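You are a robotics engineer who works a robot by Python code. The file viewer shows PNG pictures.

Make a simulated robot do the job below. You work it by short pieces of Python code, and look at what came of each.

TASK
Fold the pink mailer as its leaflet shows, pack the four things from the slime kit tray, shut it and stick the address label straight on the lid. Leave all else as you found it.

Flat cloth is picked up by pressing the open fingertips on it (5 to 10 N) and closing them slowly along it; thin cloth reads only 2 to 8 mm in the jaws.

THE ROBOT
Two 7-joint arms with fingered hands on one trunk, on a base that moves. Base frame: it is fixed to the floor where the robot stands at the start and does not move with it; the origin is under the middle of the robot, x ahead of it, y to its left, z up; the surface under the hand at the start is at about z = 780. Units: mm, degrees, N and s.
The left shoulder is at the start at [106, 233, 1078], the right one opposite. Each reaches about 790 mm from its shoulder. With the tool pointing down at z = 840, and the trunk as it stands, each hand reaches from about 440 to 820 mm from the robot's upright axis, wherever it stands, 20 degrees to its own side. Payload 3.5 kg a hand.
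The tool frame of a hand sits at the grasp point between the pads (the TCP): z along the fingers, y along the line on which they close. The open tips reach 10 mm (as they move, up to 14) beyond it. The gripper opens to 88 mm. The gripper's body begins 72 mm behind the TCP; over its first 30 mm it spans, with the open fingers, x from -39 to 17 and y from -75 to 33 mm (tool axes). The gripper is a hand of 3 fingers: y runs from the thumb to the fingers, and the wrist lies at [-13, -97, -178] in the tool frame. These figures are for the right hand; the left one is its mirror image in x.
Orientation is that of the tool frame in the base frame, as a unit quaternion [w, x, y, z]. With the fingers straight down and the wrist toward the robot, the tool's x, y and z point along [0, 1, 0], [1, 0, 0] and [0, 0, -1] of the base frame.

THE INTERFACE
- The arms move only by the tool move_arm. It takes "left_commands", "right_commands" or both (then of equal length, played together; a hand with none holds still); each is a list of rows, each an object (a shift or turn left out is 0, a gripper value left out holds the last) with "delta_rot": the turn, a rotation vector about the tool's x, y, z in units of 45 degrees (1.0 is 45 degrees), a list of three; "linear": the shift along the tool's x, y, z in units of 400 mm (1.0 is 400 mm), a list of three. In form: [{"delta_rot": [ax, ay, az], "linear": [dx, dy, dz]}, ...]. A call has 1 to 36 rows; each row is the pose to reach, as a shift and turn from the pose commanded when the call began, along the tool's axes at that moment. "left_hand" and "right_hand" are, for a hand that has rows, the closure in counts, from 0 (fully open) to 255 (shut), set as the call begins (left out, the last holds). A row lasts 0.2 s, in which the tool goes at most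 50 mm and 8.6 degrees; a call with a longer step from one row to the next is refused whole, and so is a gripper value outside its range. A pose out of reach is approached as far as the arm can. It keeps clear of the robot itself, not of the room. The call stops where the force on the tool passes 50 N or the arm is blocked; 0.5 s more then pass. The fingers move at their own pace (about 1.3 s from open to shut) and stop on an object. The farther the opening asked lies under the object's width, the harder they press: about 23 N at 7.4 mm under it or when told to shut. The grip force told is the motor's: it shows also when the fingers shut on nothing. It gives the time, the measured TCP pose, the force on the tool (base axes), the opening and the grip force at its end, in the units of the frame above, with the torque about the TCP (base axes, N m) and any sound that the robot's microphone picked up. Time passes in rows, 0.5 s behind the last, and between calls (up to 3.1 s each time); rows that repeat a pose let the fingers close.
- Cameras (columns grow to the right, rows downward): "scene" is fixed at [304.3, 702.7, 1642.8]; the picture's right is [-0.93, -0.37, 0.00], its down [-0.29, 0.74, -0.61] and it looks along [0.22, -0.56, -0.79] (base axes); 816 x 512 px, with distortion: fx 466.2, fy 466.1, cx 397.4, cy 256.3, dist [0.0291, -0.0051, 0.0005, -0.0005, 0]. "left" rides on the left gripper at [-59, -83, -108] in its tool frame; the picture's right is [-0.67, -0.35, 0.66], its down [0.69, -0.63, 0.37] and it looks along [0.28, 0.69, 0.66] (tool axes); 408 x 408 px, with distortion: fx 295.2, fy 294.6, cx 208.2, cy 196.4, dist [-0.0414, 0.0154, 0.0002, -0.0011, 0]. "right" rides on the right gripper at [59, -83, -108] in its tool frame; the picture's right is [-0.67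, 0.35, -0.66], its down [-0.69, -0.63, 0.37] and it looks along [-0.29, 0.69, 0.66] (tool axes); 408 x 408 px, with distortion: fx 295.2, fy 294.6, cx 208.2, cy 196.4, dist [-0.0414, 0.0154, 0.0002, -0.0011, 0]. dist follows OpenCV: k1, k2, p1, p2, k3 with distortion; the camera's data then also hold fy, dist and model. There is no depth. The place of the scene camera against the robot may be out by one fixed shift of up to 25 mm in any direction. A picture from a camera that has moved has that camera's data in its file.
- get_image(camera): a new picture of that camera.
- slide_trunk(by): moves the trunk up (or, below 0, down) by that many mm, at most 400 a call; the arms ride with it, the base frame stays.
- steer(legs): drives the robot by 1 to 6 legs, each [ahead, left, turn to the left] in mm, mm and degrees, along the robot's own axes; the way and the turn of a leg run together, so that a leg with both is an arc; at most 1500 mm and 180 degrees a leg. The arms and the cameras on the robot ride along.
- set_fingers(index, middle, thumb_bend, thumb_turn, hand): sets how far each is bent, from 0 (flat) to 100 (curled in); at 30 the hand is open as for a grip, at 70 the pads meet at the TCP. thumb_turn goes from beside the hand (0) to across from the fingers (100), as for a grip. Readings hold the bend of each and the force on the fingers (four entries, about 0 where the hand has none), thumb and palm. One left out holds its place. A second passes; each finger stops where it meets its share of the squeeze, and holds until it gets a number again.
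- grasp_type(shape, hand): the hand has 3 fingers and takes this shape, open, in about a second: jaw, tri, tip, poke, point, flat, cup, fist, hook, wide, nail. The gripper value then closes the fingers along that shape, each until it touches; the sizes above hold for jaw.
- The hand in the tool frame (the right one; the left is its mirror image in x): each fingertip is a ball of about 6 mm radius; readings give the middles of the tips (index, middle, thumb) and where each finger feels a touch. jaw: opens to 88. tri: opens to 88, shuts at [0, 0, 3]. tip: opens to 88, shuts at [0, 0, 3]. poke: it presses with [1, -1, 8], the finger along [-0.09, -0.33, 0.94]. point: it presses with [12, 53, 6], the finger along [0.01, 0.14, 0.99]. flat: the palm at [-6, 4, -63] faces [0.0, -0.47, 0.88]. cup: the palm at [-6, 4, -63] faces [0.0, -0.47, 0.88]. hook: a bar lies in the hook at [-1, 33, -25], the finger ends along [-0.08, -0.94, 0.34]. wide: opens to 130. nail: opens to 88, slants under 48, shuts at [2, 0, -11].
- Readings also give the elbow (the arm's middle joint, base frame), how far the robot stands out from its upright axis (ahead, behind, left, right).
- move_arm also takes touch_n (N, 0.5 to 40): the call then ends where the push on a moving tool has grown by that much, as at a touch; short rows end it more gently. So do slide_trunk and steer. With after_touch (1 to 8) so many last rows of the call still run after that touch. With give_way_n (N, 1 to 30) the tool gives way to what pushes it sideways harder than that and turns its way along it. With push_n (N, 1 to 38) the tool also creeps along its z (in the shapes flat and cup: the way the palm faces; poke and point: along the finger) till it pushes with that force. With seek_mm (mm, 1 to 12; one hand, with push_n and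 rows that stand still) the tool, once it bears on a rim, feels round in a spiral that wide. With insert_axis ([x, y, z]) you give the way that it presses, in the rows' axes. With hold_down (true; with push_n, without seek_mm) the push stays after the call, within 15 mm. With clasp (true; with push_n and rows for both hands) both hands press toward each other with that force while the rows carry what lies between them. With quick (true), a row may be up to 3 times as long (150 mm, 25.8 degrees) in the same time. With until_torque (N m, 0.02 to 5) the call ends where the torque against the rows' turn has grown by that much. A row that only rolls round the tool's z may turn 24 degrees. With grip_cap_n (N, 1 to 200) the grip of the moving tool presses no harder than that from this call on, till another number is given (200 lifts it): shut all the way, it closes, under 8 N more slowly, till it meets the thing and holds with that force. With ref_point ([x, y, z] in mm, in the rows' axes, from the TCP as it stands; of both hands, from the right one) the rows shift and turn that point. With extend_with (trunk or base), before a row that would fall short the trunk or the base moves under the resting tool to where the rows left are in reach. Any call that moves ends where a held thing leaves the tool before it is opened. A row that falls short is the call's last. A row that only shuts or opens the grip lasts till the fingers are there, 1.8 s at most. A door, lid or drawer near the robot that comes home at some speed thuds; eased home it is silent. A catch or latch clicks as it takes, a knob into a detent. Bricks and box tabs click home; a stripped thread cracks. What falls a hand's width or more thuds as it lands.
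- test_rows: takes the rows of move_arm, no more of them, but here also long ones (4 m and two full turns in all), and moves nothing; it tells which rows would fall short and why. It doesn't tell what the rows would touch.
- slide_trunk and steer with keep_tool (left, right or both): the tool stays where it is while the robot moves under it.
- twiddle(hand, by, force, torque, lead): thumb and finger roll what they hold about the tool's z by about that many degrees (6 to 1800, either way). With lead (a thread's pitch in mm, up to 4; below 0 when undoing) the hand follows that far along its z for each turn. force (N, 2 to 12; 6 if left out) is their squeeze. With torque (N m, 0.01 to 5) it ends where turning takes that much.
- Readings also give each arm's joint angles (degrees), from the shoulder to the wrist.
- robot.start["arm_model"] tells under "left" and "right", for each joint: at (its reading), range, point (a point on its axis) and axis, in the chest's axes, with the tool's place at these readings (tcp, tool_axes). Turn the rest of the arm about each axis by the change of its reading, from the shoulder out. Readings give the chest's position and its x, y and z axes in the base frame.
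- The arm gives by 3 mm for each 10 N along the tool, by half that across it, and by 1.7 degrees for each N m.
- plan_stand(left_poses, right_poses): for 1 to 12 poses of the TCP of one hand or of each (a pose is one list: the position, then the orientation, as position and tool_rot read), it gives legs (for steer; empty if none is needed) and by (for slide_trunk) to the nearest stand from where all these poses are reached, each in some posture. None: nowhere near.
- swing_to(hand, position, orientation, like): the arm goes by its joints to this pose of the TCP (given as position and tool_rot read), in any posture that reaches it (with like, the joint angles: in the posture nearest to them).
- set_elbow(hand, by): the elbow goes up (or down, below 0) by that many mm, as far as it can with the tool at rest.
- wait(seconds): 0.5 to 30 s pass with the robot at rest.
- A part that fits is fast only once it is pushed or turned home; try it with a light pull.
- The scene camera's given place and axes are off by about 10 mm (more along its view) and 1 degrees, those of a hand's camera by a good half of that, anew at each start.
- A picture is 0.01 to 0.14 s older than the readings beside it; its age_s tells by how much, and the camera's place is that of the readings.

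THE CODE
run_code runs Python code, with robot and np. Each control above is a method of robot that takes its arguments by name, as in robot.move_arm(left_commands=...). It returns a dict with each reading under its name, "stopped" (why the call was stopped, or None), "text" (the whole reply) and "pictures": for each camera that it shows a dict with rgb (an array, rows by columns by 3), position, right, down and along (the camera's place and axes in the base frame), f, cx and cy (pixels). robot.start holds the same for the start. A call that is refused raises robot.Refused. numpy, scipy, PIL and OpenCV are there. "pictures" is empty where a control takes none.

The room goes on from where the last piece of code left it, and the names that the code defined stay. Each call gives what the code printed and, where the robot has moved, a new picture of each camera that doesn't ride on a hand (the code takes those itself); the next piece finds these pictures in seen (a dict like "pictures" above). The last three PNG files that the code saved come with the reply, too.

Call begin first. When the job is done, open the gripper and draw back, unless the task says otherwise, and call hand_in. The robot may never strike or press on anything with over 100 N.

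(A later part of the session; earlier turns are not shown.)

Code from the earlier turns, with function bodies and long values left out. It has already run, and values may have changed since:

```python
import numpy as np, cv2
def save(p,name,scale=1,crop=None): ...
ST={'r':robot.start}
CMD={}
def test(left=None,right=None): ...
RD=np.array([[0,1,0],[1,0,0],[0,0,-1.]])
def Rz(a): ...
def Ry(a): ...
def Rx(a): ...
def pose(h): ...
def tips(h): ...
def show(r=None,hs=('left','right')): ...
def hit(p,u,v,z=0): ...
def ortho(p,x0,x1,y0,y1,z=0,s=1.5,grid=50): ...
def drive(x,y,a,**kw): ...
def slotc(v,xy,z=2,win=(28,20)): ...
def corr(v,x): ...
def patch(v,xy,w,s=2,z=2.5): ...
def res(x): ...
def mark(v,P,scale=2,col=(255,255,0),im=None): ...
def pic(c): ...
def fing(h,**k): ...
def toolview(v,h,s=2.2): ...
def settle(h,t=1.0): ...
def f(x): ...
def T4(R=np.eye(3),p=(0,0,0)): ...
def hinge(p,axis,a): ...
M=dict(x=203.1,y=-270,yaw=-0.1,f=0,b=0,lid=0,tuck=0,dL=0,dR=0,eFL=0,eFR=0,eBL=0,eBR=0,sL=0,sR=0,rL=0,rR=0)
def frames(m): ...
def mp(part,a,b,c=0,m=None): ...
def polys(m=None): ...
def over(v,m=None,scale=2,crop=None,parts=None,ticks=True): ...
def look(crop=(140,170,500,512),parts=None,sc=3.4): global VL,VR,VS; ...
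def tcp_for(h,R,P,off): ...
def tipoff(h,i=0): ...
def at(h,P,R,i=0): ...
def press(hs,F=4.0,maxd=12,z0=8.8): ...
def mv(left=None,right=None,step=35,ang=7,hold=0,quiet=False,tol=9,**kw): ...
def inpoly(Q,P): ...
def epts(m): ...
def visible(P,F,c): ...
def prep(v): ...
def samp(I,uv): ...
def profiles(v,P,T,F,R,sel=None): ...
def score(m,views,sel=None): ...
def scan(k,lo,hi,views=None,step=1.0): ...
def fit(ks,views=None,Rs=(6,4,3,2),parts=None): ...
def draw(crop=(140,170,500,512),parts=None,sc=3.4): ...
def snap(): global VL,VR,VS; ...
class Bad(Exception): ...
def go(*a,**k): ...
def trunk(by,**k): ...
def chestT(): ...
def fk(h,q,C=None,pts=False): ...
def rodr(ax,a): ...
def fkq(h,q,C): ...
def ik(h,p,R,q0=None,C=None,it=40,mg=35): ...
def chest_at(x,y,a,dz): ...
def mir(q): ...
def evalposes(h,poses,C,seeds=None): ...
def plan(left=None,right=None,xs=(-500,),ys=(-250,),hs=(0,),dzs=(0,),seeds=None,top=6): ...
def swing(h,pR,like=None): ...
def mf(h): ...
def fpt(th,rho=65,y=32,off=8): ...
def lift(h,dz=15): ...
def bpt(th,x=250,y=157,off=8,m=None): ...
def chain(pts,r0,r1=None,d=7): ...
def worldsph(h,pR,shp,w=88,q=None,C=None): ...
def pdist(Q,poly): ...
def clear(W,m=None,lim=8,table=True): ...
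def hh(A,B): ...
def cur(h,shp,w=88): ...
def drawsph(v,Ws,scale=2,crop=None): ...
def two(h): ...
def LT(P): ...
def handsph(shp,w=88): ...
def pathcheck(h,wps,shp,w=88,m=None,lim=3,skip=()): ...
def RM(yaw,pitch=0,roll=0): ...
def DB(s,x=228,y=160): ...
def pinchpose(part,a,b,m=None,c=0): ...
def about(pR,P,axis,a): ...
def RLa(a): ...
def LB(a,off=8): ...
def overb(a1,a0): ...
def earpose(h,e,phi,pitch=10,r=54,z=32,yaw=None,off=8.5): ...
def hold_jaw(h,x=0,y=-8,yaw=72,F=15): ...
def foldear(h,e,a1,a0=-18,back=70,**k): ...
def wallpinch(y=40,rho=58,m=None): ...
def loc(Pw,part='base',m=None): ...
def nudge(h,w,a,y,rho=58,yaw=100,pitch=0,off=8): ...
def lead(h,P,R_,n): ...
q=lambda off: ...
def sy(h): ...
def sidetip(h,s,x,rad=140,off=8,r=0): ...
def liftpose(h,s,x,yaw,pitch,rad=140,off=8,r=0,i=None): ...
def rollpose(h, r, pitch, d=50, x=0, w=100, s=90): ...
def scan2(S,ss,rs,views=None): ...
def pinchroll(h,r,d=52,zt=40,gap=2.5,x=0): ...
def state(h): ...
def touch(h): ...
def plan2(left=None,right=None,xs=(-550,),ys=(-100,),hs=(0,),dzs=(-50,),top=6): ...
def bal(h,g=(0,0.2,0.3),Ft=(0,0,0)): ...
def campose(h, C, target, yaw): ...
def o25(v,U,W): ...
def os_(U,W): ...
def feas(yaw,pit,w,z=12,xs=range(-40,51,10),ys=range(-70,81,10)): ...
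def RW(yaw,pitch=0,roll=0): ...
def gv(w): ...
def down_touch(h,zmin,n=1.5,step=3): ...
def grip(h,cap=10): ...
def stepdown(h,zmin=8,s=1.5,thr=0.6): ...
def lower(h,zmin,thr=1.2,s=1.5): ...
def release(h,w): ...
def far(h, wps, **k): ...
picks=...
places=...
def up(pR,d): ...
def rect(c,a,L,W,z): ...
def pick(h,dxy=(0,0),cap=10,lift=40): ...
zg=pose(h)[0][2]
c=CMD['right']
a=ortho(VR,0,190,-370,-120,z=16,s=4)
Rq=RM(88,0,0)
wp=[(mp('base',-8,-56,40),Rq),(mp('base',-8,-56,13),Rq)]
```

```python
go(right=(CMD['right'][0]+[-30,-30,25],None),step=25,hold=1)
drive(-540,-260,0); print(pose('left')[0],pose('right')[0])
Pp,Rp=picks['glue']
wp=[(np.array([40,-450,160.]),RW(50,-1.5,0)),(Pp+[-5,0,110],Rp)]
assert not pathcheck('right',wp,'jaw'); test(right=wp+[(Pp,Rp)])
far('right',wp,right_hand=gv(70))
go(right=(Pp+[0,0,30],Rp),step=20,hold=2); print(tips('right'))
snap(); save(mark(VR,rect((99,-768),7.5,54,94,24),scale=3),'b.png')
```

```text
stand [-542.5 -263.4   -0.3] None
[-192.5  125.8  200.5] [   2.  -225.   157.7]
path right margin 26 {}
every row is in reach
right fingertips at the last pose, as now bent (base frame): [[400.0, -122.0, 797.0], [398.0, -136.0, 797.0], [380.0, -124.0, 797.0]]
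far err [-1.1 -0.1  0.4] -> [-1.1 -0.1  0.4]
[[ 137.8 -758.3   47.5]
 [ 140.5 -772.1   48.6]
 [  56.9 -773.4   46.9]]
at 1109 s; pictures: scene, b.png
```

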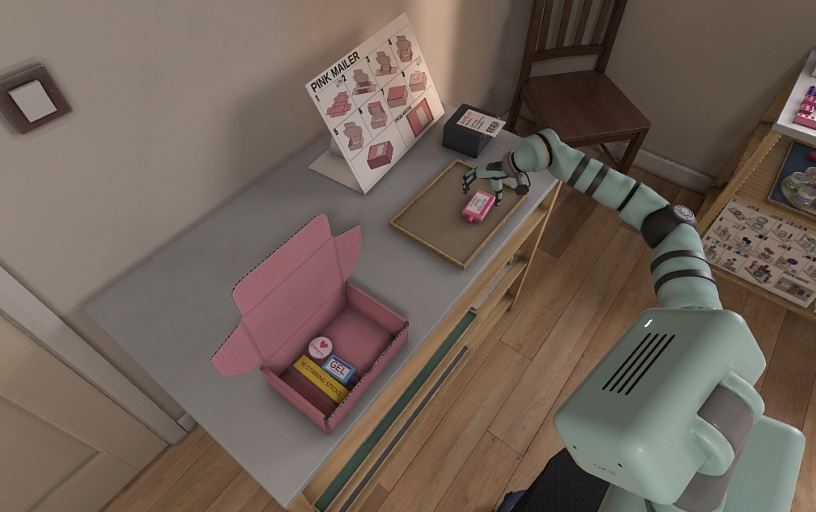

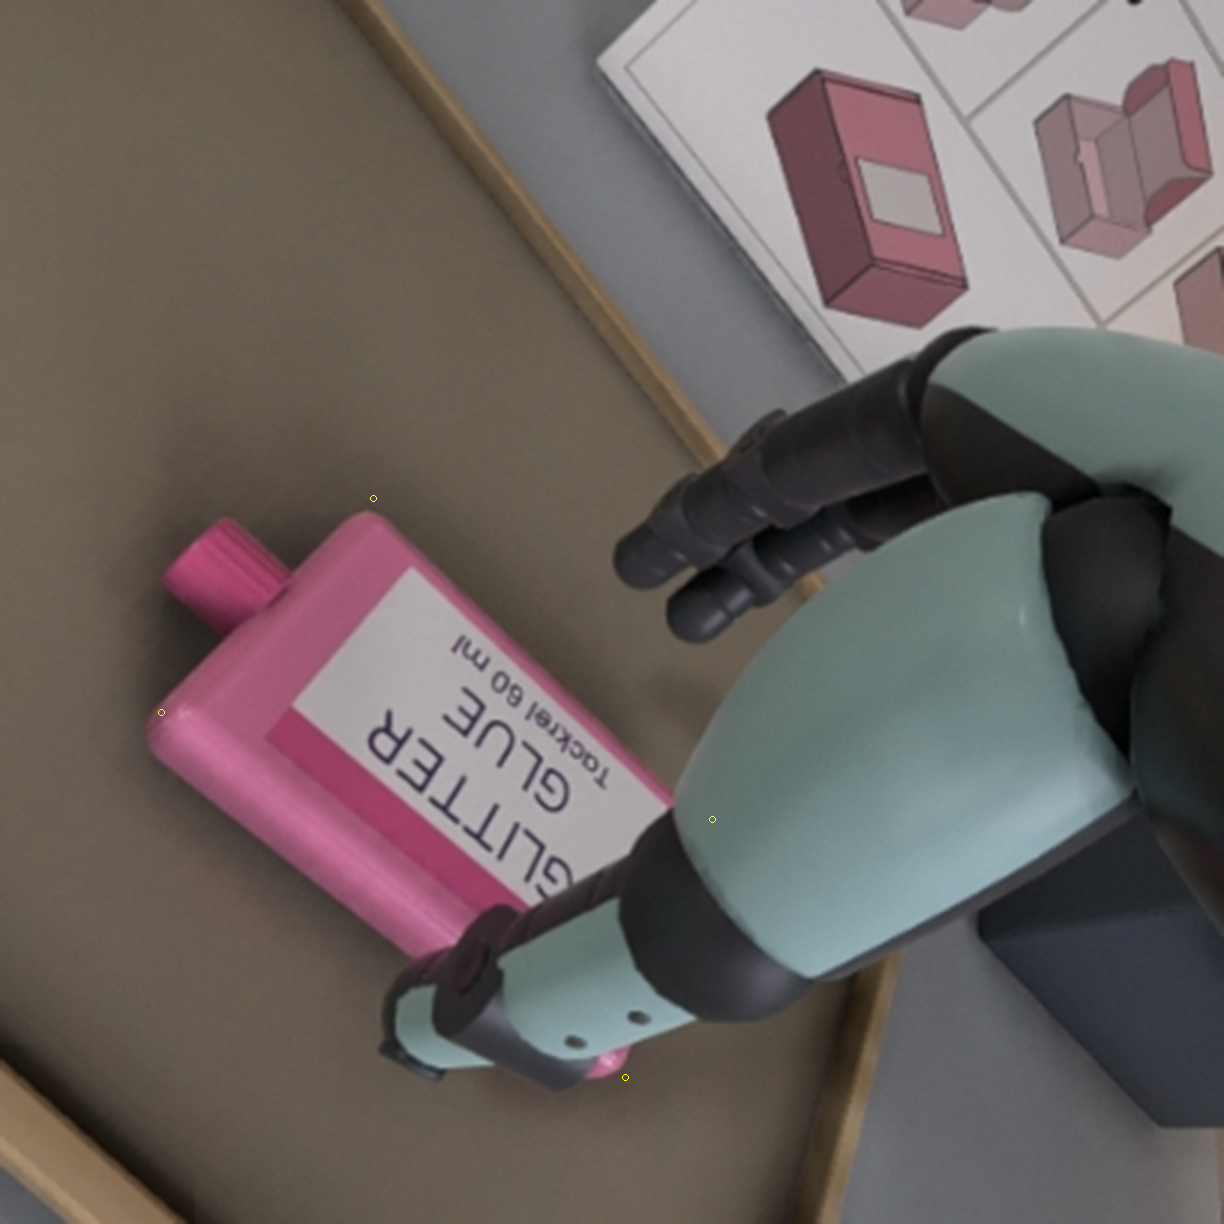

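```python
h='right'
dz=tips(h)[:,2].min()-17
go(right=(CMD[h][0]+[1,2,-dz],None),step=8,hold=2); print(tips(h),ST['r']['right_finger forces'])
grip(h,13); zg=pose(h)[0][2]; print(zg)
go(right=(CMD[h][0]+[0,0,30],None),step=6,hold=3); print(ST['r'][h+'_gripper_width'],ST['r'][h+'_finger forces'],np.round(mf(h),1))
snap(); save(VR['rgb'],'a.png',2.5)
```

```text
[[ 138.8 -755.    18.5]
 [ 141.5 -768.8   19.6]
 [  57.9 -770.1   17.9]] [0.0, 0.0, 0.0, 0.1, 0.0, 0.0]
grip None 49.4 13.1 [7.5, 5.0, 0.1, 0.0, 12.4, 0.0] [[128.9, -756.3, 18.9], [130.5, -771.5, 19.0], [66.7, -770.2, 17.6]] [ 0.  -0.1  0. ]
21.20000000000005
49.4 [7.4, 4.8, 0.0, 0.0, 12.5, 0.1] [-0.3 -0.  -0.6]
at 1118 s; pictures: scene, a.png
```

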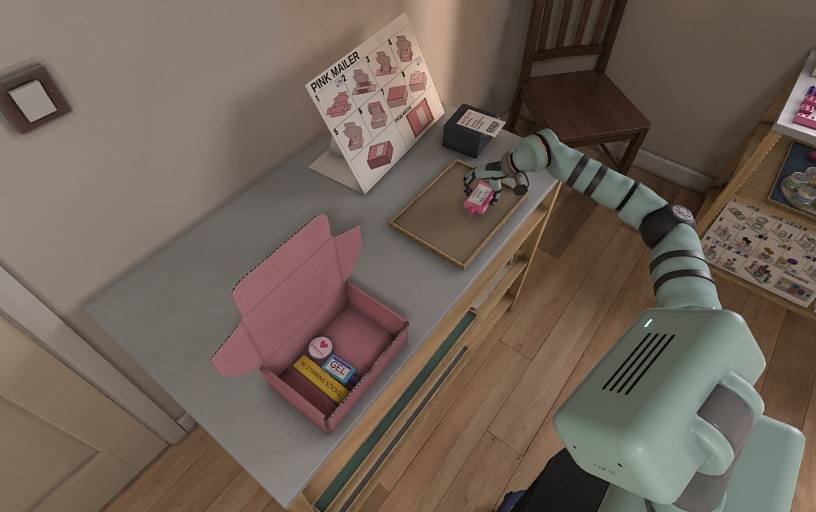

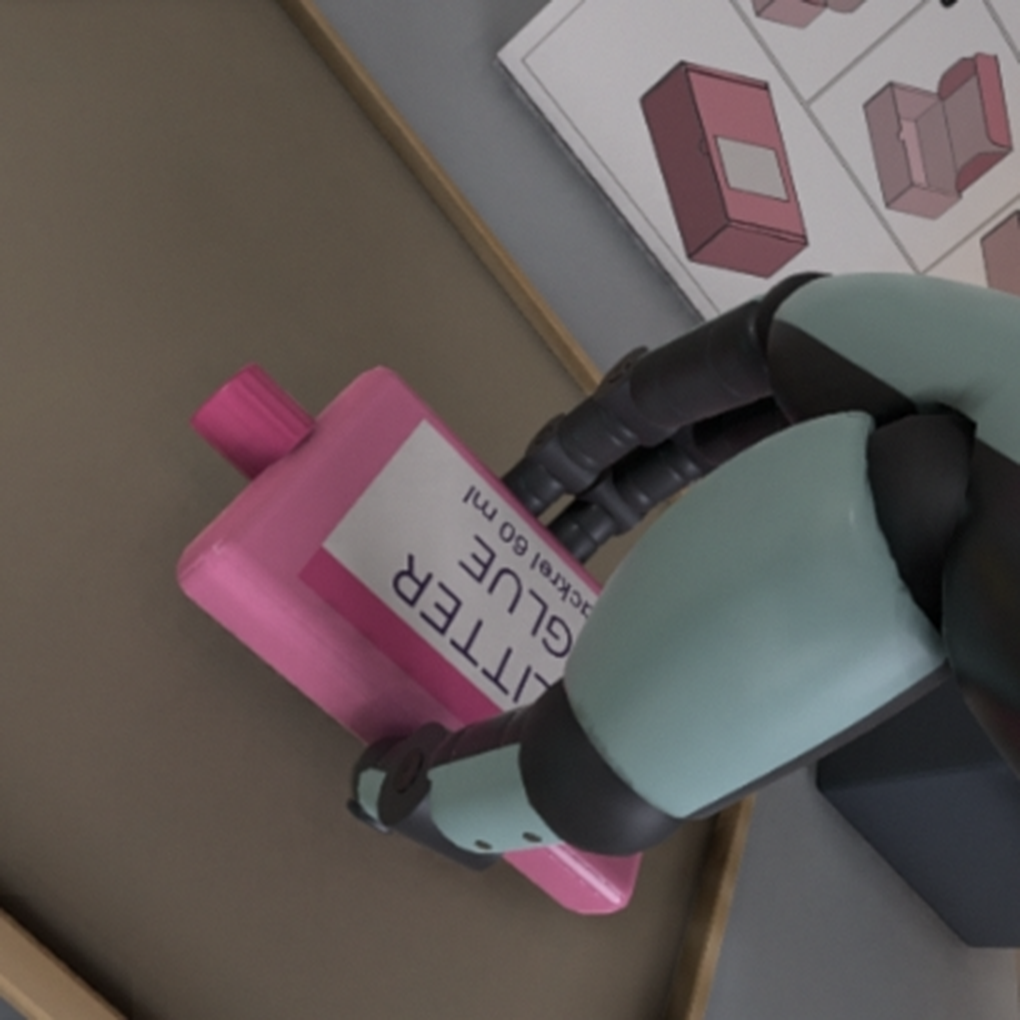

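```python
Rq=RM(88,-1.5,0); c=CMD['right']
wp=[(c[0]+[0,0,100],c[1]),(mp('base',-20,-260,155),RM(60,-1.5,0)),(mp('base',0,-55,140),Rq)]
assert not pathcheck('right',wp+[(mp('base',10,-55,22),Rq)],'jaw',w=60)
far('right',wp)
go(right=(mp('base',8,-55,100),Rq),step=20,hold=2); sy('right'); print(loc(pose('right')[0]))
go(right=(mp('base',10,-55,zg-8+3.3+5-1.8),Rq),step=12,hold=2); print(loc(pose('right')[0]),mf('right'))
lower('right',11,s=1.2)
release('right',60)
c=CMD['right']; go(right=[(c[0]+[0,0,30],None),(c[0]+[-20,0,130],None)],step=20,hold=2,grip_cap_n=200)
snap(); fit('x y yaw f b lid'); save(ortho(VR,0,190,-370,-120,z=16,s=4),'a.png'); save(VS['rgb'],'b.png',4,(200,200,430,450))
```

```text
path right margin 19 {}
far err [ 1.5 -0.5 -0.6] -> [ 1.5 -0.5 -0.6]
[ 10.7 -56.2  99.4]
[  8.5 -56.1  20.4] [-0.3 -0.1 -1.1]
 z 21.2 [ 0.2  0.1 -0.6]
 z 20.6 [ 0.1 -0.1 -0.7]
 z 19.6 [ 0.2  0.1 -0.8]
 z 15.8 [ 0.3 -0.4 -1.1]
 z 16.3 [-0.3  0.1 -0.9]
 z 15.4 [-0.1 -0.2  1.3]
rel 60.1 [0.0, 0.0, 0.0, 0.1, 0.1, 0.1] [-0.2 -0.1  0.6]
fit {'x': (96.7, 0.2), 'y': (-243.8, 0.1), 'yaw': (0.8, 0.1), 'f': (87.3, 0.2), 'b': (88.5, 0.3), 'lid': (0.1, 0.5)} n 1193 med 0.32
at 1138 s; pictures: scene, a.png, b.png
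```

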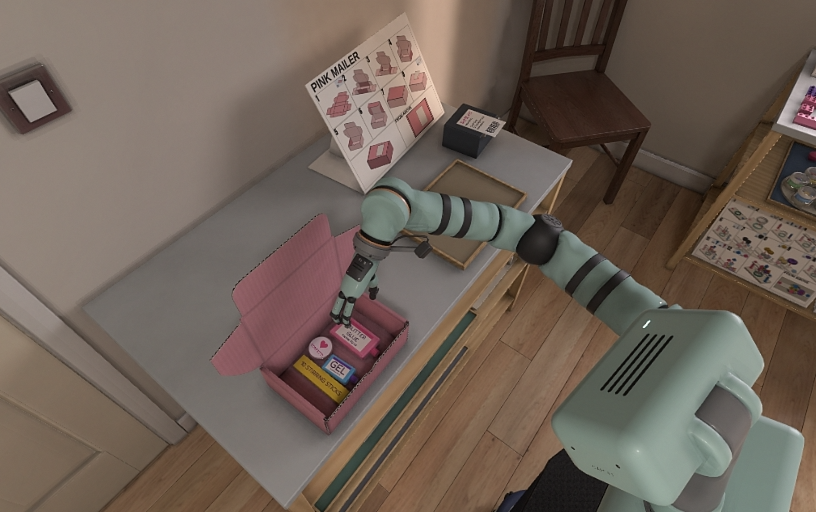

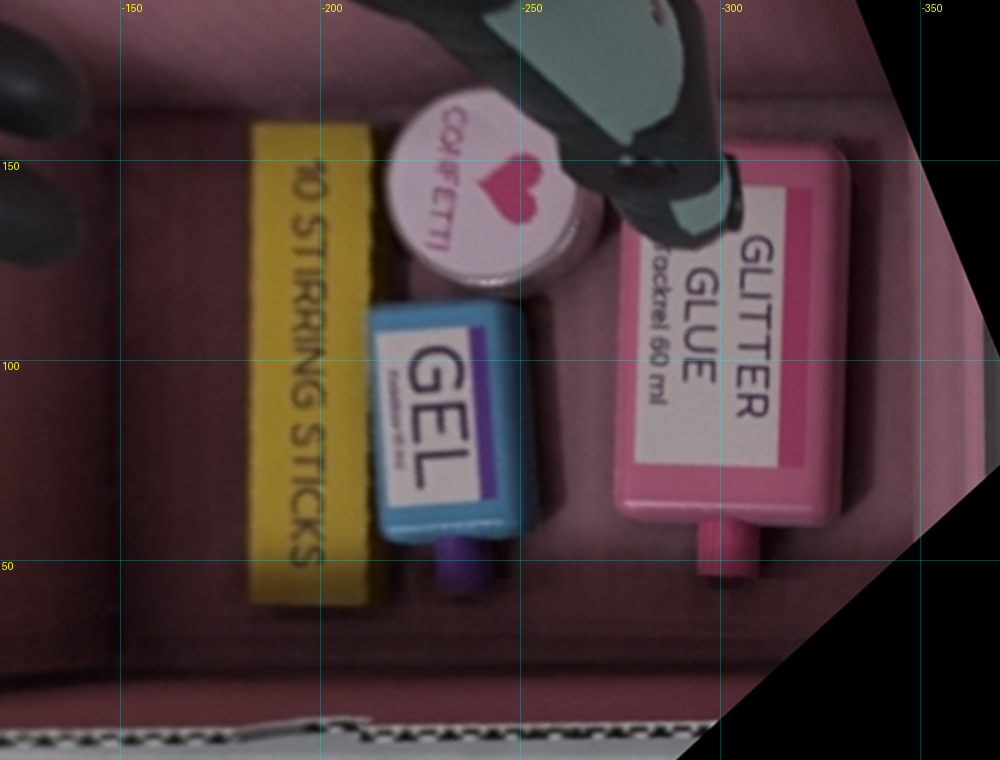

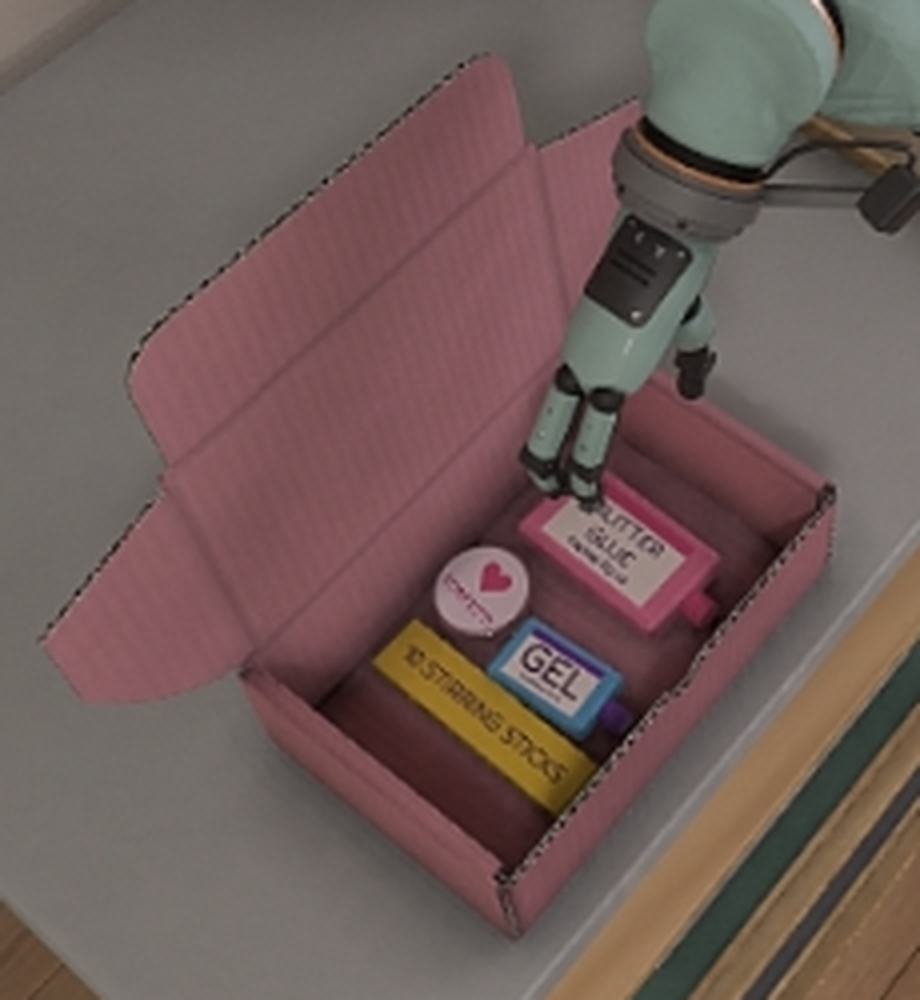

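```python
M.update(tuck=1,dL=0,dR=0); fit('x y yaw b lid tuck dL dR')
def tuckpose(th,hp,y=-40,d=48,lid=None,yaw=0):
    m={**M,'tuck':th,'lid':M['lid'] if lid is None else lid}
    P=mp('tuck',306.5+d,y,0,m); R_=Rz(M['yaw'])@Ry(hp)@Rz(yaw)@RD
    return (P-R_@np.array([0,0,2.5]),R_),m
TS=[(0,0,0),(0,-12,0),(5,-28,0),(15,-42,2),(30,-55,4),(50,-68,5),(70,-78,5),(90,-88,5),(105,-95,5),(117,-100,5)]
TP=[tuckpose(th,hp,lid=l) for th,hp,l in TS]
Hl=(mp('base',-12,27,7),RM(-68,-1.5))
WL=worldsph('left',Hl,'jaw',88)
def mind(A,B): 
    return min((round(float((np.linalg.norm(a[:,None,:3]-b[None,:,:3],axis=2)-a[:,None,3]-b[None,:,3]).min())),ka,kb) for ka,a in A.items() for kb,b in B.items())
for pR,m in TP:
    W=worldsph('right',pR,'jaw',2); print(m['tuck'],np.round(loc(pR[0])),clear(W,m,4),mind(W,WL),[c for c in clear(WL,m,10) if c[1] not in('base','table')])
o=plan([Hl],[up(TP[0][0],50)]+[p for p,m in TP],xs=(-620,-560),ys=(-120,-200,-280),hs=(-10,0,10),dzs=(-50,50),top=6)
o=plan2([Hl],[up(TP[0][0],50)]+[p for p,m in TP],xs=(-620,-560),ys=(-120,-200,-280),hs=(-10,0,10),dzs=(-50,50),top=6)
```

```text
fit {'x': (96.8, 0.1), 'y': (-243.8, 0.1), 'yaw': (0.8, 0.1), 'b': (88.6, 0.4), 'lid': (0.7, 0.6), 'tuck': (-1.8, 0.8), 'dL': (-1.2, 0.9), 'dR': (-4.3, 1.2)} n 1204 med 0.32
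0 [ 84. -40. 280.] [('idx', 'tuck', -1), ('mid', 'tuck', 0), ('thumb', 'tuck', 0)] (169, 'thumb', 'wrist') []
0 [ 84. -40. 280.] [('idx', 'tuck', -1), ('mid', 'tuck', -1), ('thumb', 'tuck', -1)] (149, 'cam', 'wrist') []
5 [ 79. -40. 279.] [('idx', 'tuck', -1), ('mid', 'tuck', -1), ('thumb', 'tuck', -1)] (119, 'cam', 'wrist') []
15 [ 63. -40. 277.] [('idx', 'tuck', -1), ('mid', 'tuck', -1), ('thumb', 'tuck', -1)] (95, 'cam', 'wrist') []
30 [ 44. -40. 271.] [('idx', 'tuck', -1), ('mid', 'tuck', -1), ('thumb', 'tuck', -1)] (77, 'cam', 'wrist') []
50 [ 29. -40. 258.] [('idx', 'tuck', -1), ('mid', 'tuck', -1), ('thumb', 'tuck', -1)] (63, 'cam', 'wrist') []
70 [ 21. -40. 243.] [('idx', 'tuck', -1), ('mid', 'tuck', 0), ('thumb', 'tuck', 0)] (44, 'cam', 'cam') []
90 [ 19. -40. 226.] [('idx', 'tuck', 0), ('mid', 'tuck', -1), ('thumb', 'tuck', -1)] (25, 'cam', 'cam') []
105 [ 22. -40. 213.] [('idx', 'tuck', -1), ('mid', 'tuck', -1), ('thumb', 'tuck', -3)] (26, 'cam', 'cam') [('wrist', 'tuck', 9)]
117 [ 26. -40. 204.] [('wrist', 'f', -1), ('cam', 'f', -4), ('idx', 'tuck', -1), ('mid', 'tuck', -1), ('thumb', 'tuck', -6)] (19, 'cam', 'thumb') [('wrist', 'tuck', 9)]
24 (-560, -200, 10, -50) {'left': (26, [119, 14, -117, 46, -29, 45, 116], [119, 14, -117, 46, -29, 45, 116]), 'right': (24, [112, 28, -1, 47, 61, -134, 65], [51, 42, -36, 102, -65, -72, 126])}
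11 (-560, -280, 10, -50) {'left': (36, [93, 26, -60, 56, 114, -70, -16], [93, 26, -60, 56, 114, -70, -16]), 'right': (11, [124, 29, -36, 31, 80, -115, 67], [76, 44, -68, 95, -37, -103, 137])}
5 (-560, -120, 0, -50) {'left': (35, [97, 21, -66, 55, 106, -62, -1], [97, 21, -66, 55, 106, -62, -1]), 'right': (5, [124, 32, -38, 25, 85, -107, 49], [59, 44, -44, 96, -64, -71, 137])}
5 (-560, -120, 0, 50) {'left': (5, [85, 4, -70, 25, 116, -51, -31], [85, 4, -70, 25, 116, -51, -31]), 'right': (9, [104, 27, -32, 29, 72, -95, 45], [47, 26, -39, 68, -92, -71, 160])}
3 (-560, -200, 0, -50) {'left': (48, [92, 34, -64, 68, 108, -63, -2], [92, 34, -64, 68, 108, -63, -2]), 'right': (3, [126, 22, -28, 23, 71, -107, 54], [67, 35, -53, 91, -59, -79, 133])}
2 (-560, -280, 10, 50) {'left': (2, [81, 6, -48, 22, 109, -67, -44], [81, 6, -48, 22, 109, -67, -44]), 'right': (15, [105, 25, -38, 35, 73, -101, 64], [52, 21, -48, 67, -76, -85, 148])}
-144 (-620, -120, 10, 50) {'left': (-120, [86, -6, -80, 17, 132, -52, -40], [86, -6, -80, 17, 132, -52, -40]), 'right': (-144, [108, 38, -63, 19, -131, 83, 169], [46, 32, -31, 61, -93, -71, 166])}
-160 (-620, -120, -10, -50) {'left': (30, [103, 34, -87, 50, 130, -51, -15], [103, 34, -87, 50, 130, -51, -15]), 'right': (-160, [128, 20, -65, 17, -131, 88, 168], [71, 17, -35, 62, -96, -55, 153])}
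-161 (-620, -120, 10, -50) {'left': (-68, [107, -10, -76, 3, 139, -66, -36], [107, -10, -76, 3, 139, -66, -36]), 'right': (-161, [127, 44, -71, 20, -131, 96, 163], [44, 27, -4, 90, -107, -37, 140])}
-176 (-560, -120, 0, 50) {'left': (-4, [87, 2, -75, 18, 127, -52, -36], [87, 2, -75, 18, 127, -52, -36]), 'right': (-176, [109, 31, -58, 29, -138, 87, 172], [47, 25, -38, 68, -94, -70, 160])}
-176 (-560, -120, 10, -50) {'left': (-6, [109, -6, -73, 14, 130, -63, -27], [109, -6, -73, 14, 130, -63, -27]), 'right': (-176, [120, 58, -59, 53, -144, 110, 172], [35, 20, 1, 105, -110, -29, 131])}
-178 (-560, -120, 10, 50) {'left': (-40, [88, -4, -82, 25, 127, -45, -35], [88, -4, -82, 25, 127, -45, -35]), 'right': (-178, [95, 51, -43, 56, -154, 102, 172], [34, 33, -26, 80, -95, -67, 155])}
at 1138 s; pictures: none, as the robot has not moved
```

```python
M.update(b=88.6,lid=0,tuck=0,dL=0,dR=0)
def tuckpose(th,hp,beta=60,y=-82,d=48,lid=None):
    m={**M,'tuck':th,'lid':M['lid'] if lid is None else lid}
    P=mp('tuck',306.5+d,y,0,m); R_=Rz(M['yaw'])@Ry(hp)@Rx(beta)@RD
    return (P-R_@np.array([0,0,2.5]),R_),m
for beta in (30,50,70,90):
    TP=[tuckpose(th,hp,beta,lid=l) for th,hp,l in TS]
    print('beta',beta)
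    for pR,m in TP[-4:]:
        W=worldsph('right',pR,'jaw',2); print('  ',m['tuck'],[c for c in clear(W,m,8) if c[1]!='tuck'],mind(W,WL))
    o=plan2([Hl],[p for p,m in TP],xs=(-600,-540),ys=(-200,-280,-360),hs=(-10,0,10),dzs=(-50,30),top=3)
```

```text
beta 30
   70 [] (144, 'cam', 'cam')
   90 [] (121, 'cam', 'palm')
   105 [] (101, 'cam', 'palm')
   117 [('cam', 'f', -7)] (88, 'cam', 'palm')
-18 (-600, -200, 0, 30) {'left': (-18, [91, 3, -65, 2, 132, -64, -49], [91, 3, -65, 2, 132, -64, -49]), 'right': (-18, [109, 23, -35, 2, -122, 72, 166], [58, 25, -31, 48, -134, -64, -150])}
-25 (-540, -200, -10, 30) {'left': (34, [96, 45, -106, 74, 130, -26, -22], [96, 45, -106, 74, 130, -26, -22]), 'right': (-25, [102, 18, -24, 27, -141, 79, 172], [53, 9, -17, 56, -15, 56, 9])}
-27 (-600, -200, 10, -50) {'left': (-14, [107, -2, -67, 6, 133, -71, -38], [107, -2, -67, 6, 133, -71, -38]), 'right': (-27, [99, 47, -15, 49, -153, 102, 172], [48, 10, 25, 88, -62, 41, 56])}
beta 50
   70 [] (162, 'thumb', 'flange')
   90 [] (145, 'cam', 'palm')
   105 [] (130, 'cam', 'palm')
   117 [('cam', 'f', 0), ('cam', 'eFR', 2), ('cam', 'sR', -2), ('cam', 'tR', -1), ('cam', 'rR', 3)] (120, 'cam', 'palm')
-15 (-600, -280, 0, 30) {'left': (5, [85, 21, -66, 25, 130, -64, -44], [85, 21, -66, 25, 130, -64, -44]), 'right': (-15, [97, 21, -18, 22, -125, 66, 172], [77, 10, 1, 8, -50, 92, 12])}
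-18 (-600, -200, 0, 30) {'left': (-18, [91, 3, -65, 2, 132, -64, -49], [91, 3, -65, 2, 132, -64, -49]), 'right': (-12, [98, 30, -31, 17, -106, 69, 172], [75, 16, 19, 8, -71, 100, 16])}
-18 (-540, -200, -10, 30) {'left': (34, [96, 45, -106, 74, 130, -26, -22], [96, 45, -106, 74, 130, -26, -22]), 'right': (-18, [93, 16, -2, 33, -142, 79, 172], [65, 9, -6, 33, -47, 84, 25])}
beta 70
   70 [] (162, 'thumb', 'flange')
   90 [] (152, 'thumb', 'palm')
   105 [] (142, 'thumb', 'palm')
   117 [] (136, 'thumb', 'palm')
-17 (-540, -200, 10, 30) {'left': (2, [92, 2, -76, 22, 131, -58, -38], [92, 2, -76, 22, 131, -58, -38]), 'right': (-17, [66, 19, 37, 74, -162, 103, 172], [53, 17, 34, 49, -91, 108, 46])}
-18 (-540, -200, 0, 30) {'left': (34, [93, 28, -93, 56, 130, -40, -25], [93, 28, -93, 56, 130, -40, -25]), 'right': (-18, [75, 14, 28, 59, -156, 92, 172], [72, 18, 16, 15, -85, 116, 25])}
-22 (-540, -200, -10, 30) {'left': (34, [96, 45, -106, 74, 130, -26, -22], [96, 45, -106, 74, 130, -26, -22]), 'right': (-22, [87, 15, 3, 33, -126, 73, 172], [75, 12, -3, 17, -64, 105, 29])}
beta 90
   70 [] (162, 'thumb', 'flange')
   90 [] (152, 'thumb', 'palm')
   105 [('flange', 'dR', 7)] (142, 'thumb', 'palm')
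   117 [('flange', 'dR', 4)] (136, 'thumb', 'palm')
-14 (-600, -200, 10, -50) {'left': (-14, [107, -2, -67, 6, 133, -71, -38], [107, -2, -67, 6, 133, -71, -38]), 'right': (-1, [99, 73, -81, 61, 6, 39, 164], [80, 44, -34, 23, -34, 117, 39])}
-17 (-540, -200, 10, 30) {'left': (2, [92, 2, -76, 22, 131, -58, -38], [92, 2, -76, 22, 131, -58, -38]), 'right': (-17, [76, 72, -70, 73, 13, 33, 150], [73, 34, -30, 7, -55, 139, 18])}
-24 (-540, -360, 10, 30) {'left': (25, [84, 27, -72, 45, 130, -61, -40], [84, 27, -72, 45, 130, -61, -40]), 'right': (-24, [74, -9, 52, 74, -164, 86, 172], [77, 18, -2, 9, -75, 119, 24])}
at 1138 s; pictures: none, as the robot has not moved
```

```python
def tuckpose(th,hp,beta=0,y=35,d=48,lid=None):
    m={**M,'tuck':th,'lid':M['lid'] if lid is None else lid}
    P=mp('tuck',306.5+d,y,0,m); R_=Rz(M['yaw'])@Ry(hp)@Rx(beta)@RD
    return (P-R_@np.array([0,0,2.5]),R_),m
TS=[(0,0,0),(0,-12,0),(5,-28,0),(15,-42,2),(30,-55,4),(50,-68,5),(70,-78,5),(90,-85,5),(105,-90,5),(117,-93,4)]
Hr=(mp('base',-8,-57,7),RM(70,-1.5)); WR=worldsph('right',Hr,'jaw',64)
print([c for c in clear(WR,{**M,'tuck':117,'lid':5},12) if c[1] not in('base','table')])
for beta,y in ((0,45),(-15,55),(-30,70)):
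    TP=[tuckpose(th,hp,beta,y=y,lid=l) for th,hp,l in TS]
    print('beta',beta)
    for pR,m in TP[-3:]:
        W=worldsph('left',pR,'jaw',2); print('  ',m['tuck'],[c for c in clear(W,m,12) if c[1]!='tuck'],mind(W,WR))
    o=plan2([up(TP[0][0],45)]+[p for p,m in TP],[Hr],xs=(-560,-510,-460),ys=(-200,-280,-360),hs=(-20,-10,0),dzs=(-50,20),top=4)
```

```text
[]
beta 0
   90 [] (64, 'cam', 'cam')
   105 [] (61, 'cam', 'cam')
   117 [('cam', 'f', 8)] (50, 'cam', 'palm')
31 (-510, -280, 0, 20) {'left': (31, [132, 38, -107, 56, 125, -74, 66], [64, 37, -70, 93, -43, -97, 140]), 'right': (41, [70, 31, -50, 71, -120, 69, 131], [70, 31, -50, 71, -120, 69, 131])}
31 (-460, -200, 0, 20) {'left': (31, [136, 33, -105, 64, 123, -78, 81], [71, 27, -80, 95, -31, -114, 139]), 'right': (38, [59, 46, -46, 91, -119, 70, 134], [59, 46, -46, 91, -119, 70, 134])}
30 (-510, -200, -10, 20) {'left': (30, [133, 44, -108, 63, 122, -79, 79], [66, 38, -73, 95, -33, -111, 139]), 'right': (38, [75, 24, -51, 58, -113, 73, 114], [75, 24, -51, 58, -113, 73, 114])}
26 (-510, -360, 0, 20) {'left': (26, [132, 49, -109, 63, 125, -71, 60], [54, 46, -58, 98, -53, -85, 140]), 'right': (36, [76, 19, -53, 61, -123, 66, 136], [76, 19, -53, 61, -123, 66, 136])}
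beta -15
   90 [] (107, 'cam', 'cam')
   105 [] (93, 'cam', 'palm')
   117 [('wrist', 'f', 9), ('wrist', 'eFL', 10), ('wrist', 'sL', 11), ('cam', 'f', 11)] (78, 'cam', 'palm')
31 (-510, -200, 0, 20) {'left': (31, [132, 35, -106, 54, 130, -63, 69], [61, 30, -63, 88, -61, -75, 141]), 'right': (48, [65, 40, -46, 75, -115, 71, 123], [65, 40, -46, 75, -115, 71, 123])}
29 (-510, -280, 0, 20) {'left': (29, [132, 47, -109, 63, 130, -60, 63], [50, 38, -50, 95, -73, -63, 143]), 'right': (41, [70, 31, -50, 71, -120, 69, 131], [70, 31, -50, 71, -120, 69, 131])}
27 (-510, -200, 0, -50) {'left': (27, [137, 38, -90, 52, 126, -82, 75], [83, 42, -77, 104, -34, -92, 139]), 'right': (39, [73, 49, -43, 89, -116, 78, 132], [73, 49, -43, 89, -116, 78, 132])}
27 (-560, -200, -10, -50) {'left': (27, [137, 48, -99, 50, 129, -80, 70], [74, 54, -67, 104, -38, -87, 139]), 'right': (33, [89, 26, -49, 53, -112, 80, 113], [89, 26, -49, 53, -112, 80, 113])}
beta -30
   90 [] (139, 'cam', 'palm')
   105 [] (124, 'cam', 'palm')
   117 [] (113, 'cam', 'palm')
27 (-560, -200, -10, -50) {'left': (27, [135, 59, -98, 60, 131, -66, 69], [53, 48, -36, 102, -73, -45, 142]), 'right': (33, [89, 26, -49, 53, -112, 80, 113], [89, 26, -49, 53, -112, 80, 113])}
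26 (-510, -200, 0, -50) {'left': (26, [137, 49, -94, 63, 129, -64, 74], [65, 44, -54, 104, -65, -55, 140]), 'right': (39, [73, 49, -43, 89, -116, 78, 132], [73, 49, -43, 89, -116, 78, 132])}
24 (-460, -200, 0, 20) {'left': (24, [135, 52, -110, 82, 123, -44, 78], [49, 37, -53, 101, -82, -55, 148]), 'right': (38, [59, 46, -46, 91, -119, 70, 134], [59, 46, -46, 91, -119, 70, 134])}
23 (-510, -280, 0, -50) {'left': (23, [133, 59, -91, 67, 131, -67, 67], [49, 45, -32, 107, -84, -36, 147]), 'right': (31, [78, 39, -48, 85, -122, 77, 141], [78, 39, -48, 85, -122, 77, 141])}
at 1138 s; pictures: none, as the robot has not moved
```

```python
for st in ((-510,-230,0,0),(-510,-300,0,0),(-510,-150,0,0)):
  C=chest_at(*st)
  for beta,y in ((0,45),(-15,55),(-30,70),(15,40)):
    TP=[tuckpose(th,hp,beta,y=y,lid=l) for th,hp,l in TS]
    q=np.array(ST['r']['left_joint angles'],float); Q=[]; mm=99
    for pR,m in TP:
        q,e,mg=ik('left',*pR,q,C); Q.append(q); mm=min(mm,mg-e)
    Q=np.array(Q); print(st,beta,round(mm),'j5',np.round(Q[:,4]).astype(int).tolist(),'j6',np.round(Q[:,5]).astype(int).tolist(),'j7',np.round(Q[:,6]).astype(int).tolist())
```

```text
(-510, -230, 0, 0) 0 33 j5 [123, 104, 74, 56, 39, 19, 2, -12, -24, -32] j6 [-74, -62, -64, -78, -102, -112, -114, -112, -109, -105] j7 [72, 87, 115, 137, 139, 139, 139, 139, 139, 139]
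(-510, -230, 0, 0) -15 30 j5 [125, 100, 61, 38, 22, 2, -16, -31, -44, -55] j6 [-58, -46, -47, -64, -81, -89, -90, -88, -83, -78] j7 [71, 87, 120, 138, 138, 138, 139, 139, 140, 140]
(-510, -230, 0, 0) -30 17 j5 [130, 99, 46, 20, 3, -19, -40, -61, -82, -89] j6 [-42, -29, -33, -47, -57, -61, -58, -49, -43, -46] j7 [64, 84, 124, 138, 138, 138, 139, 140, 146, 155]
(-510, -230, 0, 0) 15 32 j5 [121, 107, 83, 70, 54, 30, 11, -1, -12, -20] j6 [-88, -77, -80, -93, -121, -132, -131, -130, -127, -123] j7 [70, 85, 110, 133, 140, 137, 136, 138, 139, 139]
(-510, -300, 0, 0) 0 27 j5 [121, 100, 69, 48, 34, 14, -3, -18, -30, -38] j6 [-71, -60, -61, -74, -95, -106, -108, -106, -103, -99] j7 [68, 84, 111, 134, 139, 138, 139, 139, 139, 140]
(-510, -300, 0, 0) -15 25 j5 [126, 100, 58, 32, 15, -5, -23, -39, -54, -67] j6 [-56, -44, -43, -57, -72, -80, -80, -77, -71, -65] j7 [64, 80, 114, 134, 138, 138, 139, 139, 140, 141]
(-510, -300, 0, 0) -30 6 j5 [131, 108, 48, 18, -4, -26, -50, -80, -93, -92] j6 [-46, -27, -26, -37, -46, -49, -43, -30, -38, -48] j7 [58, 68, 112, 130, 138, 138, 139, 144, 159, 166]
(-510, -300, 0, 0) 15 33 j5 [117, 101, 77, 63, 49, 29, 11, -4, -15, -23] j6 [-84, -75, -78, -91, -116, -128, -129, -127, -124, -120] j7 [70, 85, 110, 132, 139, 139, 139, 139, 139, 139]
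(-510, -150, 0, 0) 0 31 j5 [127, 111, 80, 63, 43, 23, 5, -9, -21, -30] j6 [-81, -65, -67, -79, -106, -115, -117, -115, -111, -107] j7 [70, 86, 114, 137, 139, 139, 139, 139, 139, 139]
(-510, -150, 0, 0) -15 32 j5 [126, 104, 67, 45, 27, 7, -10, -25, -37, -48] j6 [-63, -48, -51, -70, -88, -95, -96, -94, -90, -85] j7 [74, 90, 123, 139, 138, 139, 139, 139, 140, 140]
(-510, -150, 0, 0) -30 25 j5 [127, 96, 47, 27, 9, -12, -32, -50, -69, -82] j6 [-44, -31, -37, -56, -66, -70, -69, -63, -55, -52] j7 [73, 94, 133, 138, 138, 138, 139, 139, 141, 147]
(-510, -150, 0, 0) 15 -466 j5 [120, 133, 76, 83, 79, 78, 79, 83, 83, 77] j6 [-94, -90, -100, -79, -92, -117, -137, -148, -156, -158] j7 [57, -39, -172, -172, -172, -172, -172, -163, -157, -158]
at 1138 s; pictures: none, as the robot has not moved
```

```python
sy('right'); go(right=(mp('base',-60,-57,150),RM(72,-1.5)),right_hand=gv(72),step=25,hold=1)
trunk(50)
drive(-510,-230,0); print(pose('left')[0],pose('right')[0])
snap(); fit('x y yaw f b lid tuck dL dR')
Hr=(mp('base',-6,-57,7),RM(74,-1.5))
wp=[(mp('base',-6,-52,130),Hr[1]),(mp('base',-6,-56,36),Hr[1])]
print(pathcheck('right',wp+[Hr],'jaw',w=72,lim=8))
far('right',wp[:1]); go(right=wp[1],step=20,hold=2); state('right')
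snap()
T=tips('right').copy(); T[:,2]=9
save(mark(VR,T,scale=3),'a.png')
```

```text
trunk [-146.0, 309.0] [-490.7 -260.9  281.1] [0.9291, -0.2699, -0.2528] None
stand [-508.2 -229.4   -0.1] None
[-161.7  159.2  251.4] [  69.2 -269.   202.3]
fit {'x': (96.4, 0.2), 'y': (-243.4, 0.2), 'yaw': (0.8, 0.1), 'f': (87.9, 0.2), 'b': (92.6, 0.5), 'lid': (-5.0, 0.8), 'tuck': (-1.1, 0.8), 'dL': (-5.6, 1.0), 'dR': (-12.2, 1.2)} n 1243 med 0.36
path right margin 34 {('mid', 'base'): -2, ('thumb', 'base'): -4, ('idx', 'base'): -1, ('idx', 'table'): 1, ('mid', 'table'): 0, ('thumb', 'rR'): 8, ('thumb', 'table'): -1}
{('mid', 'base'): -2, ('thumb', 'base'): -4, ('idx', 'base'): -1, ('idx', 'table'): 1, ('mid', 'table'): 0, ('thumb', 'rR'): 8, ('thumb', 'table'): -1}
far err [-0.4 -3.  -0.9] -> [-1.3  0.9  1.7]
  tips [[0.7, -13.4, 34.0], [14.1, -16.6, 34.2], [-19.3, -96.0, 31.7]] ff [0.0, 0.0, 0.0, 0.0, 0.1, 0.1] F [-0.4  0.1 -0.5] w 72.0 []
at 1152 s; pictures: scene, a.png
```

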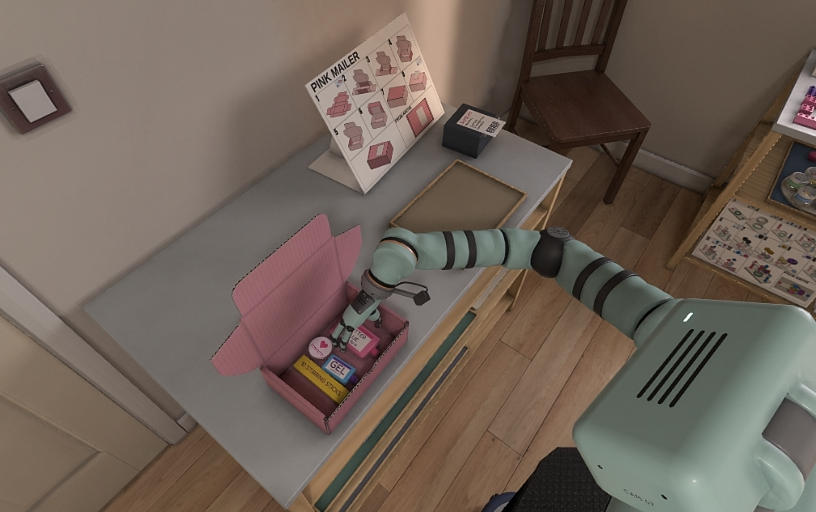

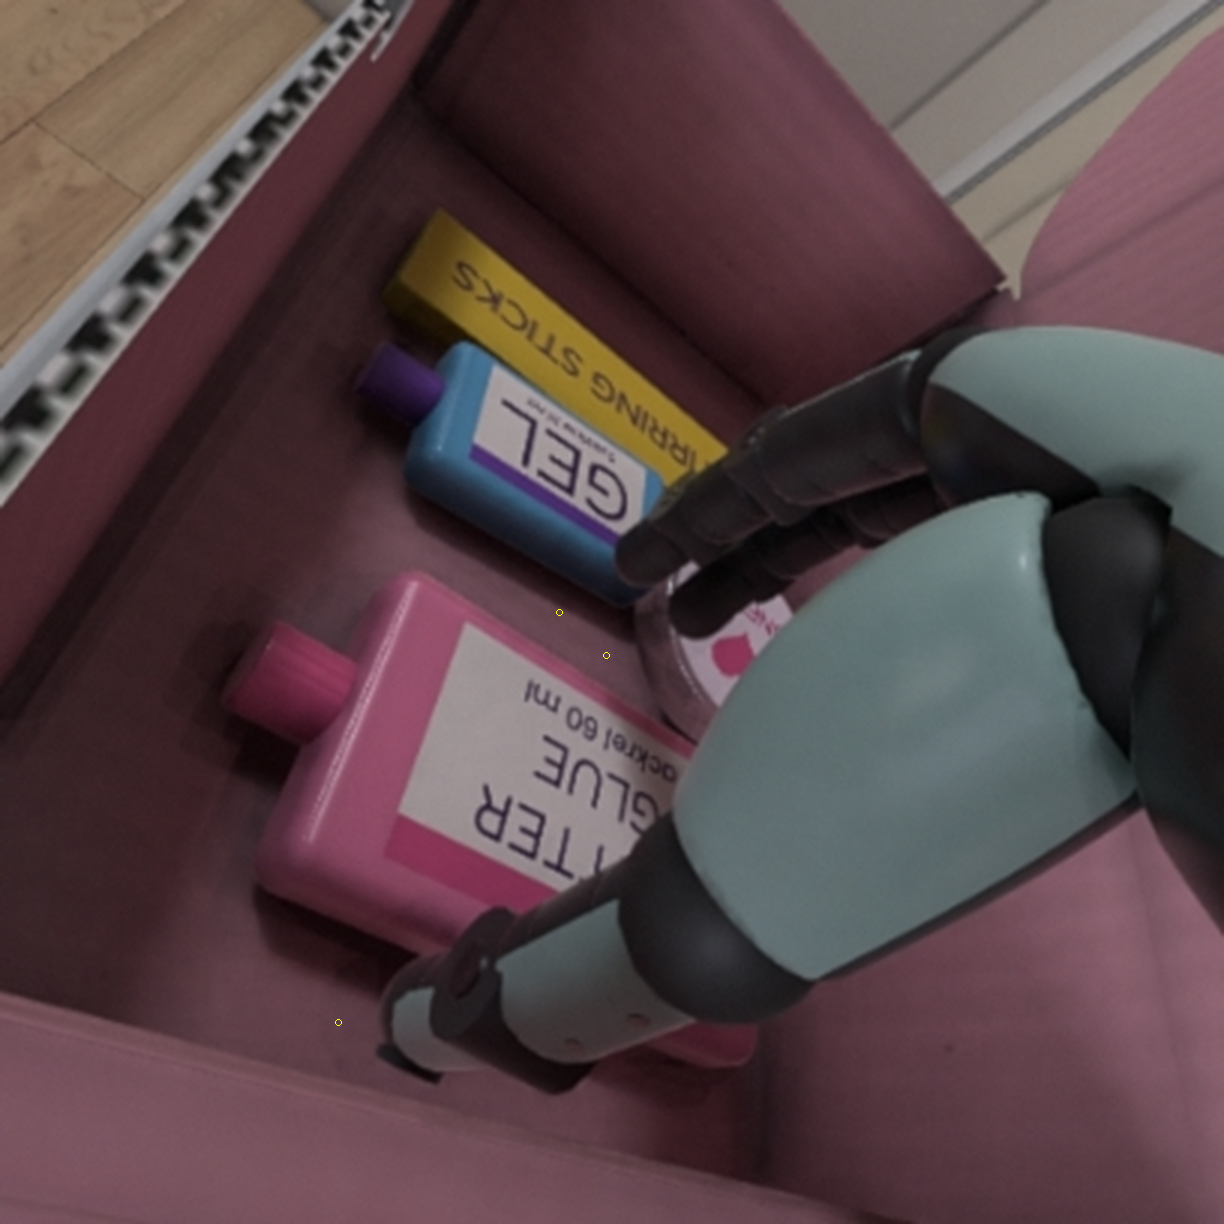

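```python
M.update(b=88.6,lid=0,tuck=0,dL=0,dR=0,f=87.5)
R_=RM(74,0.3)
go(right=(CMD['right'][0]+[-5,-2.5,0],R_),hold=1)
go(right=(CMD['right'][0]-[0,0,tips('right')[:,2].min()-13],None),step=6,hold=2); state('right')
press(['right'],F=14,maxd=18); state('right')
TP=[tuckpose(th,hp,-10,y=50,lid=l) for th,hp,l in TS]
p0=up(TP[0][0],55)
wp=[(np.array([-40,-20,345.]),RW(-30,-10,0)),(p0[0]+[-40,0,10],p0[1]),p0]
print(pathcheck('left',wp,'jaw',w=40)); test(left=wp+[p for p,m in TP])
```

```text
tips [[-2.6, -16.8, 10.8], [10.9, -20.0, 10.9], [-22.5, -99.5, 10.8]] ff [0.1, 0.0, 0.0, 0.0, 0.1, 0.0] F [-0.3 -0.  -0.1] w 72.0 []
press right [  86.2 -302.     7. ] [  94.  -261.3   10. ] [-0.6 -1.4 13.5]
  tips [[-2.7, -17.8, 8.2], [9.9, -22.4, 7.3], [-22.7, -99.6, 6.9]] ff [0.0, 11.7, 0.0, 0.1, 1.5, 0.0] F [-1.7 -1.1 12.5] w 71.5 []
path left margin 4 {}
{}
every row is in reach
left fingertips at the last pose, as now bent (base frame): [[569.0, 415.0, 1038.0], [576.0, 427.0, 1038.0], [576.0, 418.0, 938.0]]
at 1160 s; pictures: scene
```

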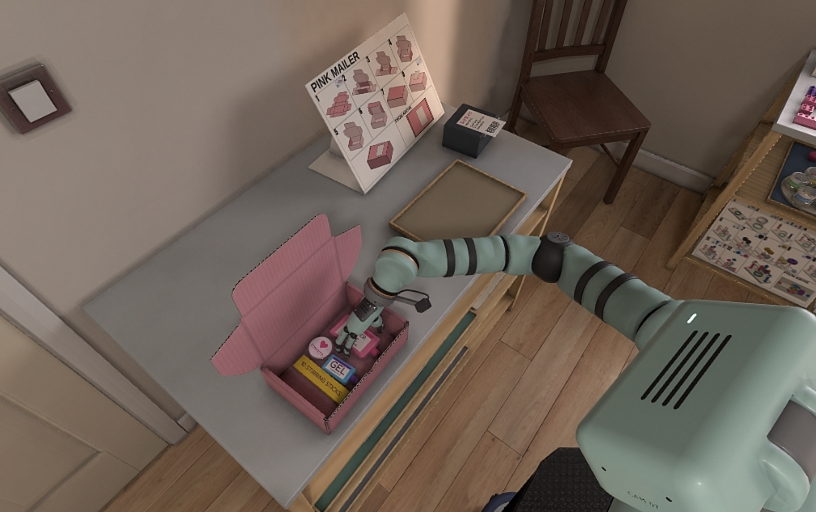

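```python
go(right=(CMD['right'][0],RM(74,-2.5)),hold=2); state('right')
sy('left')
p0=up(tuckpose(0,-10,-10,y=50,lid=0)[0],52)
wp=[(np.array([-40,-20,330.]),RW(-30,-25,0)),(p0[0]+[-50,0,12],p0[1]),p0]
print(pathcheck('left',wp,'jaw',w=45))
far('left',wp,left_hand=gv(45)); show()
snap(); fit('lid tuck',views=[VS,VL]); draw(crop=(170,150,530,492))
```

```text
tips [[-3.9, -17.0, 10.4], [8.8, -20.1, 9.8], [-22.9, -99.7, 8.0]] ff [0.0, 0.0, 0.0, 0.0, 14.1, 0.1] F [ 0.1  2.8 13.8] w 72.8 []
path left margin 4 {}
{}
far err [ 1.4  1.6 -0.4] -> [ 0.5 -0.7  1.3]
t 1170.3 stopped: None ["left joints allow a turn about the tool's z of: [80.0, -60.0]"]
  left [ 178.8 -191.1  332. ] F [-0.6  0.8 -0.3] w 44.4 ff [0.1, 0.0, 0.0, 0.1, 0.0, 0.0] j [124, 45, -79, 70, 100, -80, 85]
  right [  85.9 -302.4   13.6] F [-2.6  5.2 13. ] w 72.7 ff [0.1, 0.1, 0.0, 0.0, 14.0, 0.0] j [72, 43, -50, 81, -112, 71, 128]
fit {'lid': (-0.5, 0.2), 'tuck': (0.7, 0.6)} n 512 med 0.37
at 1170 s; pictures: scene, a.png, b.png
```

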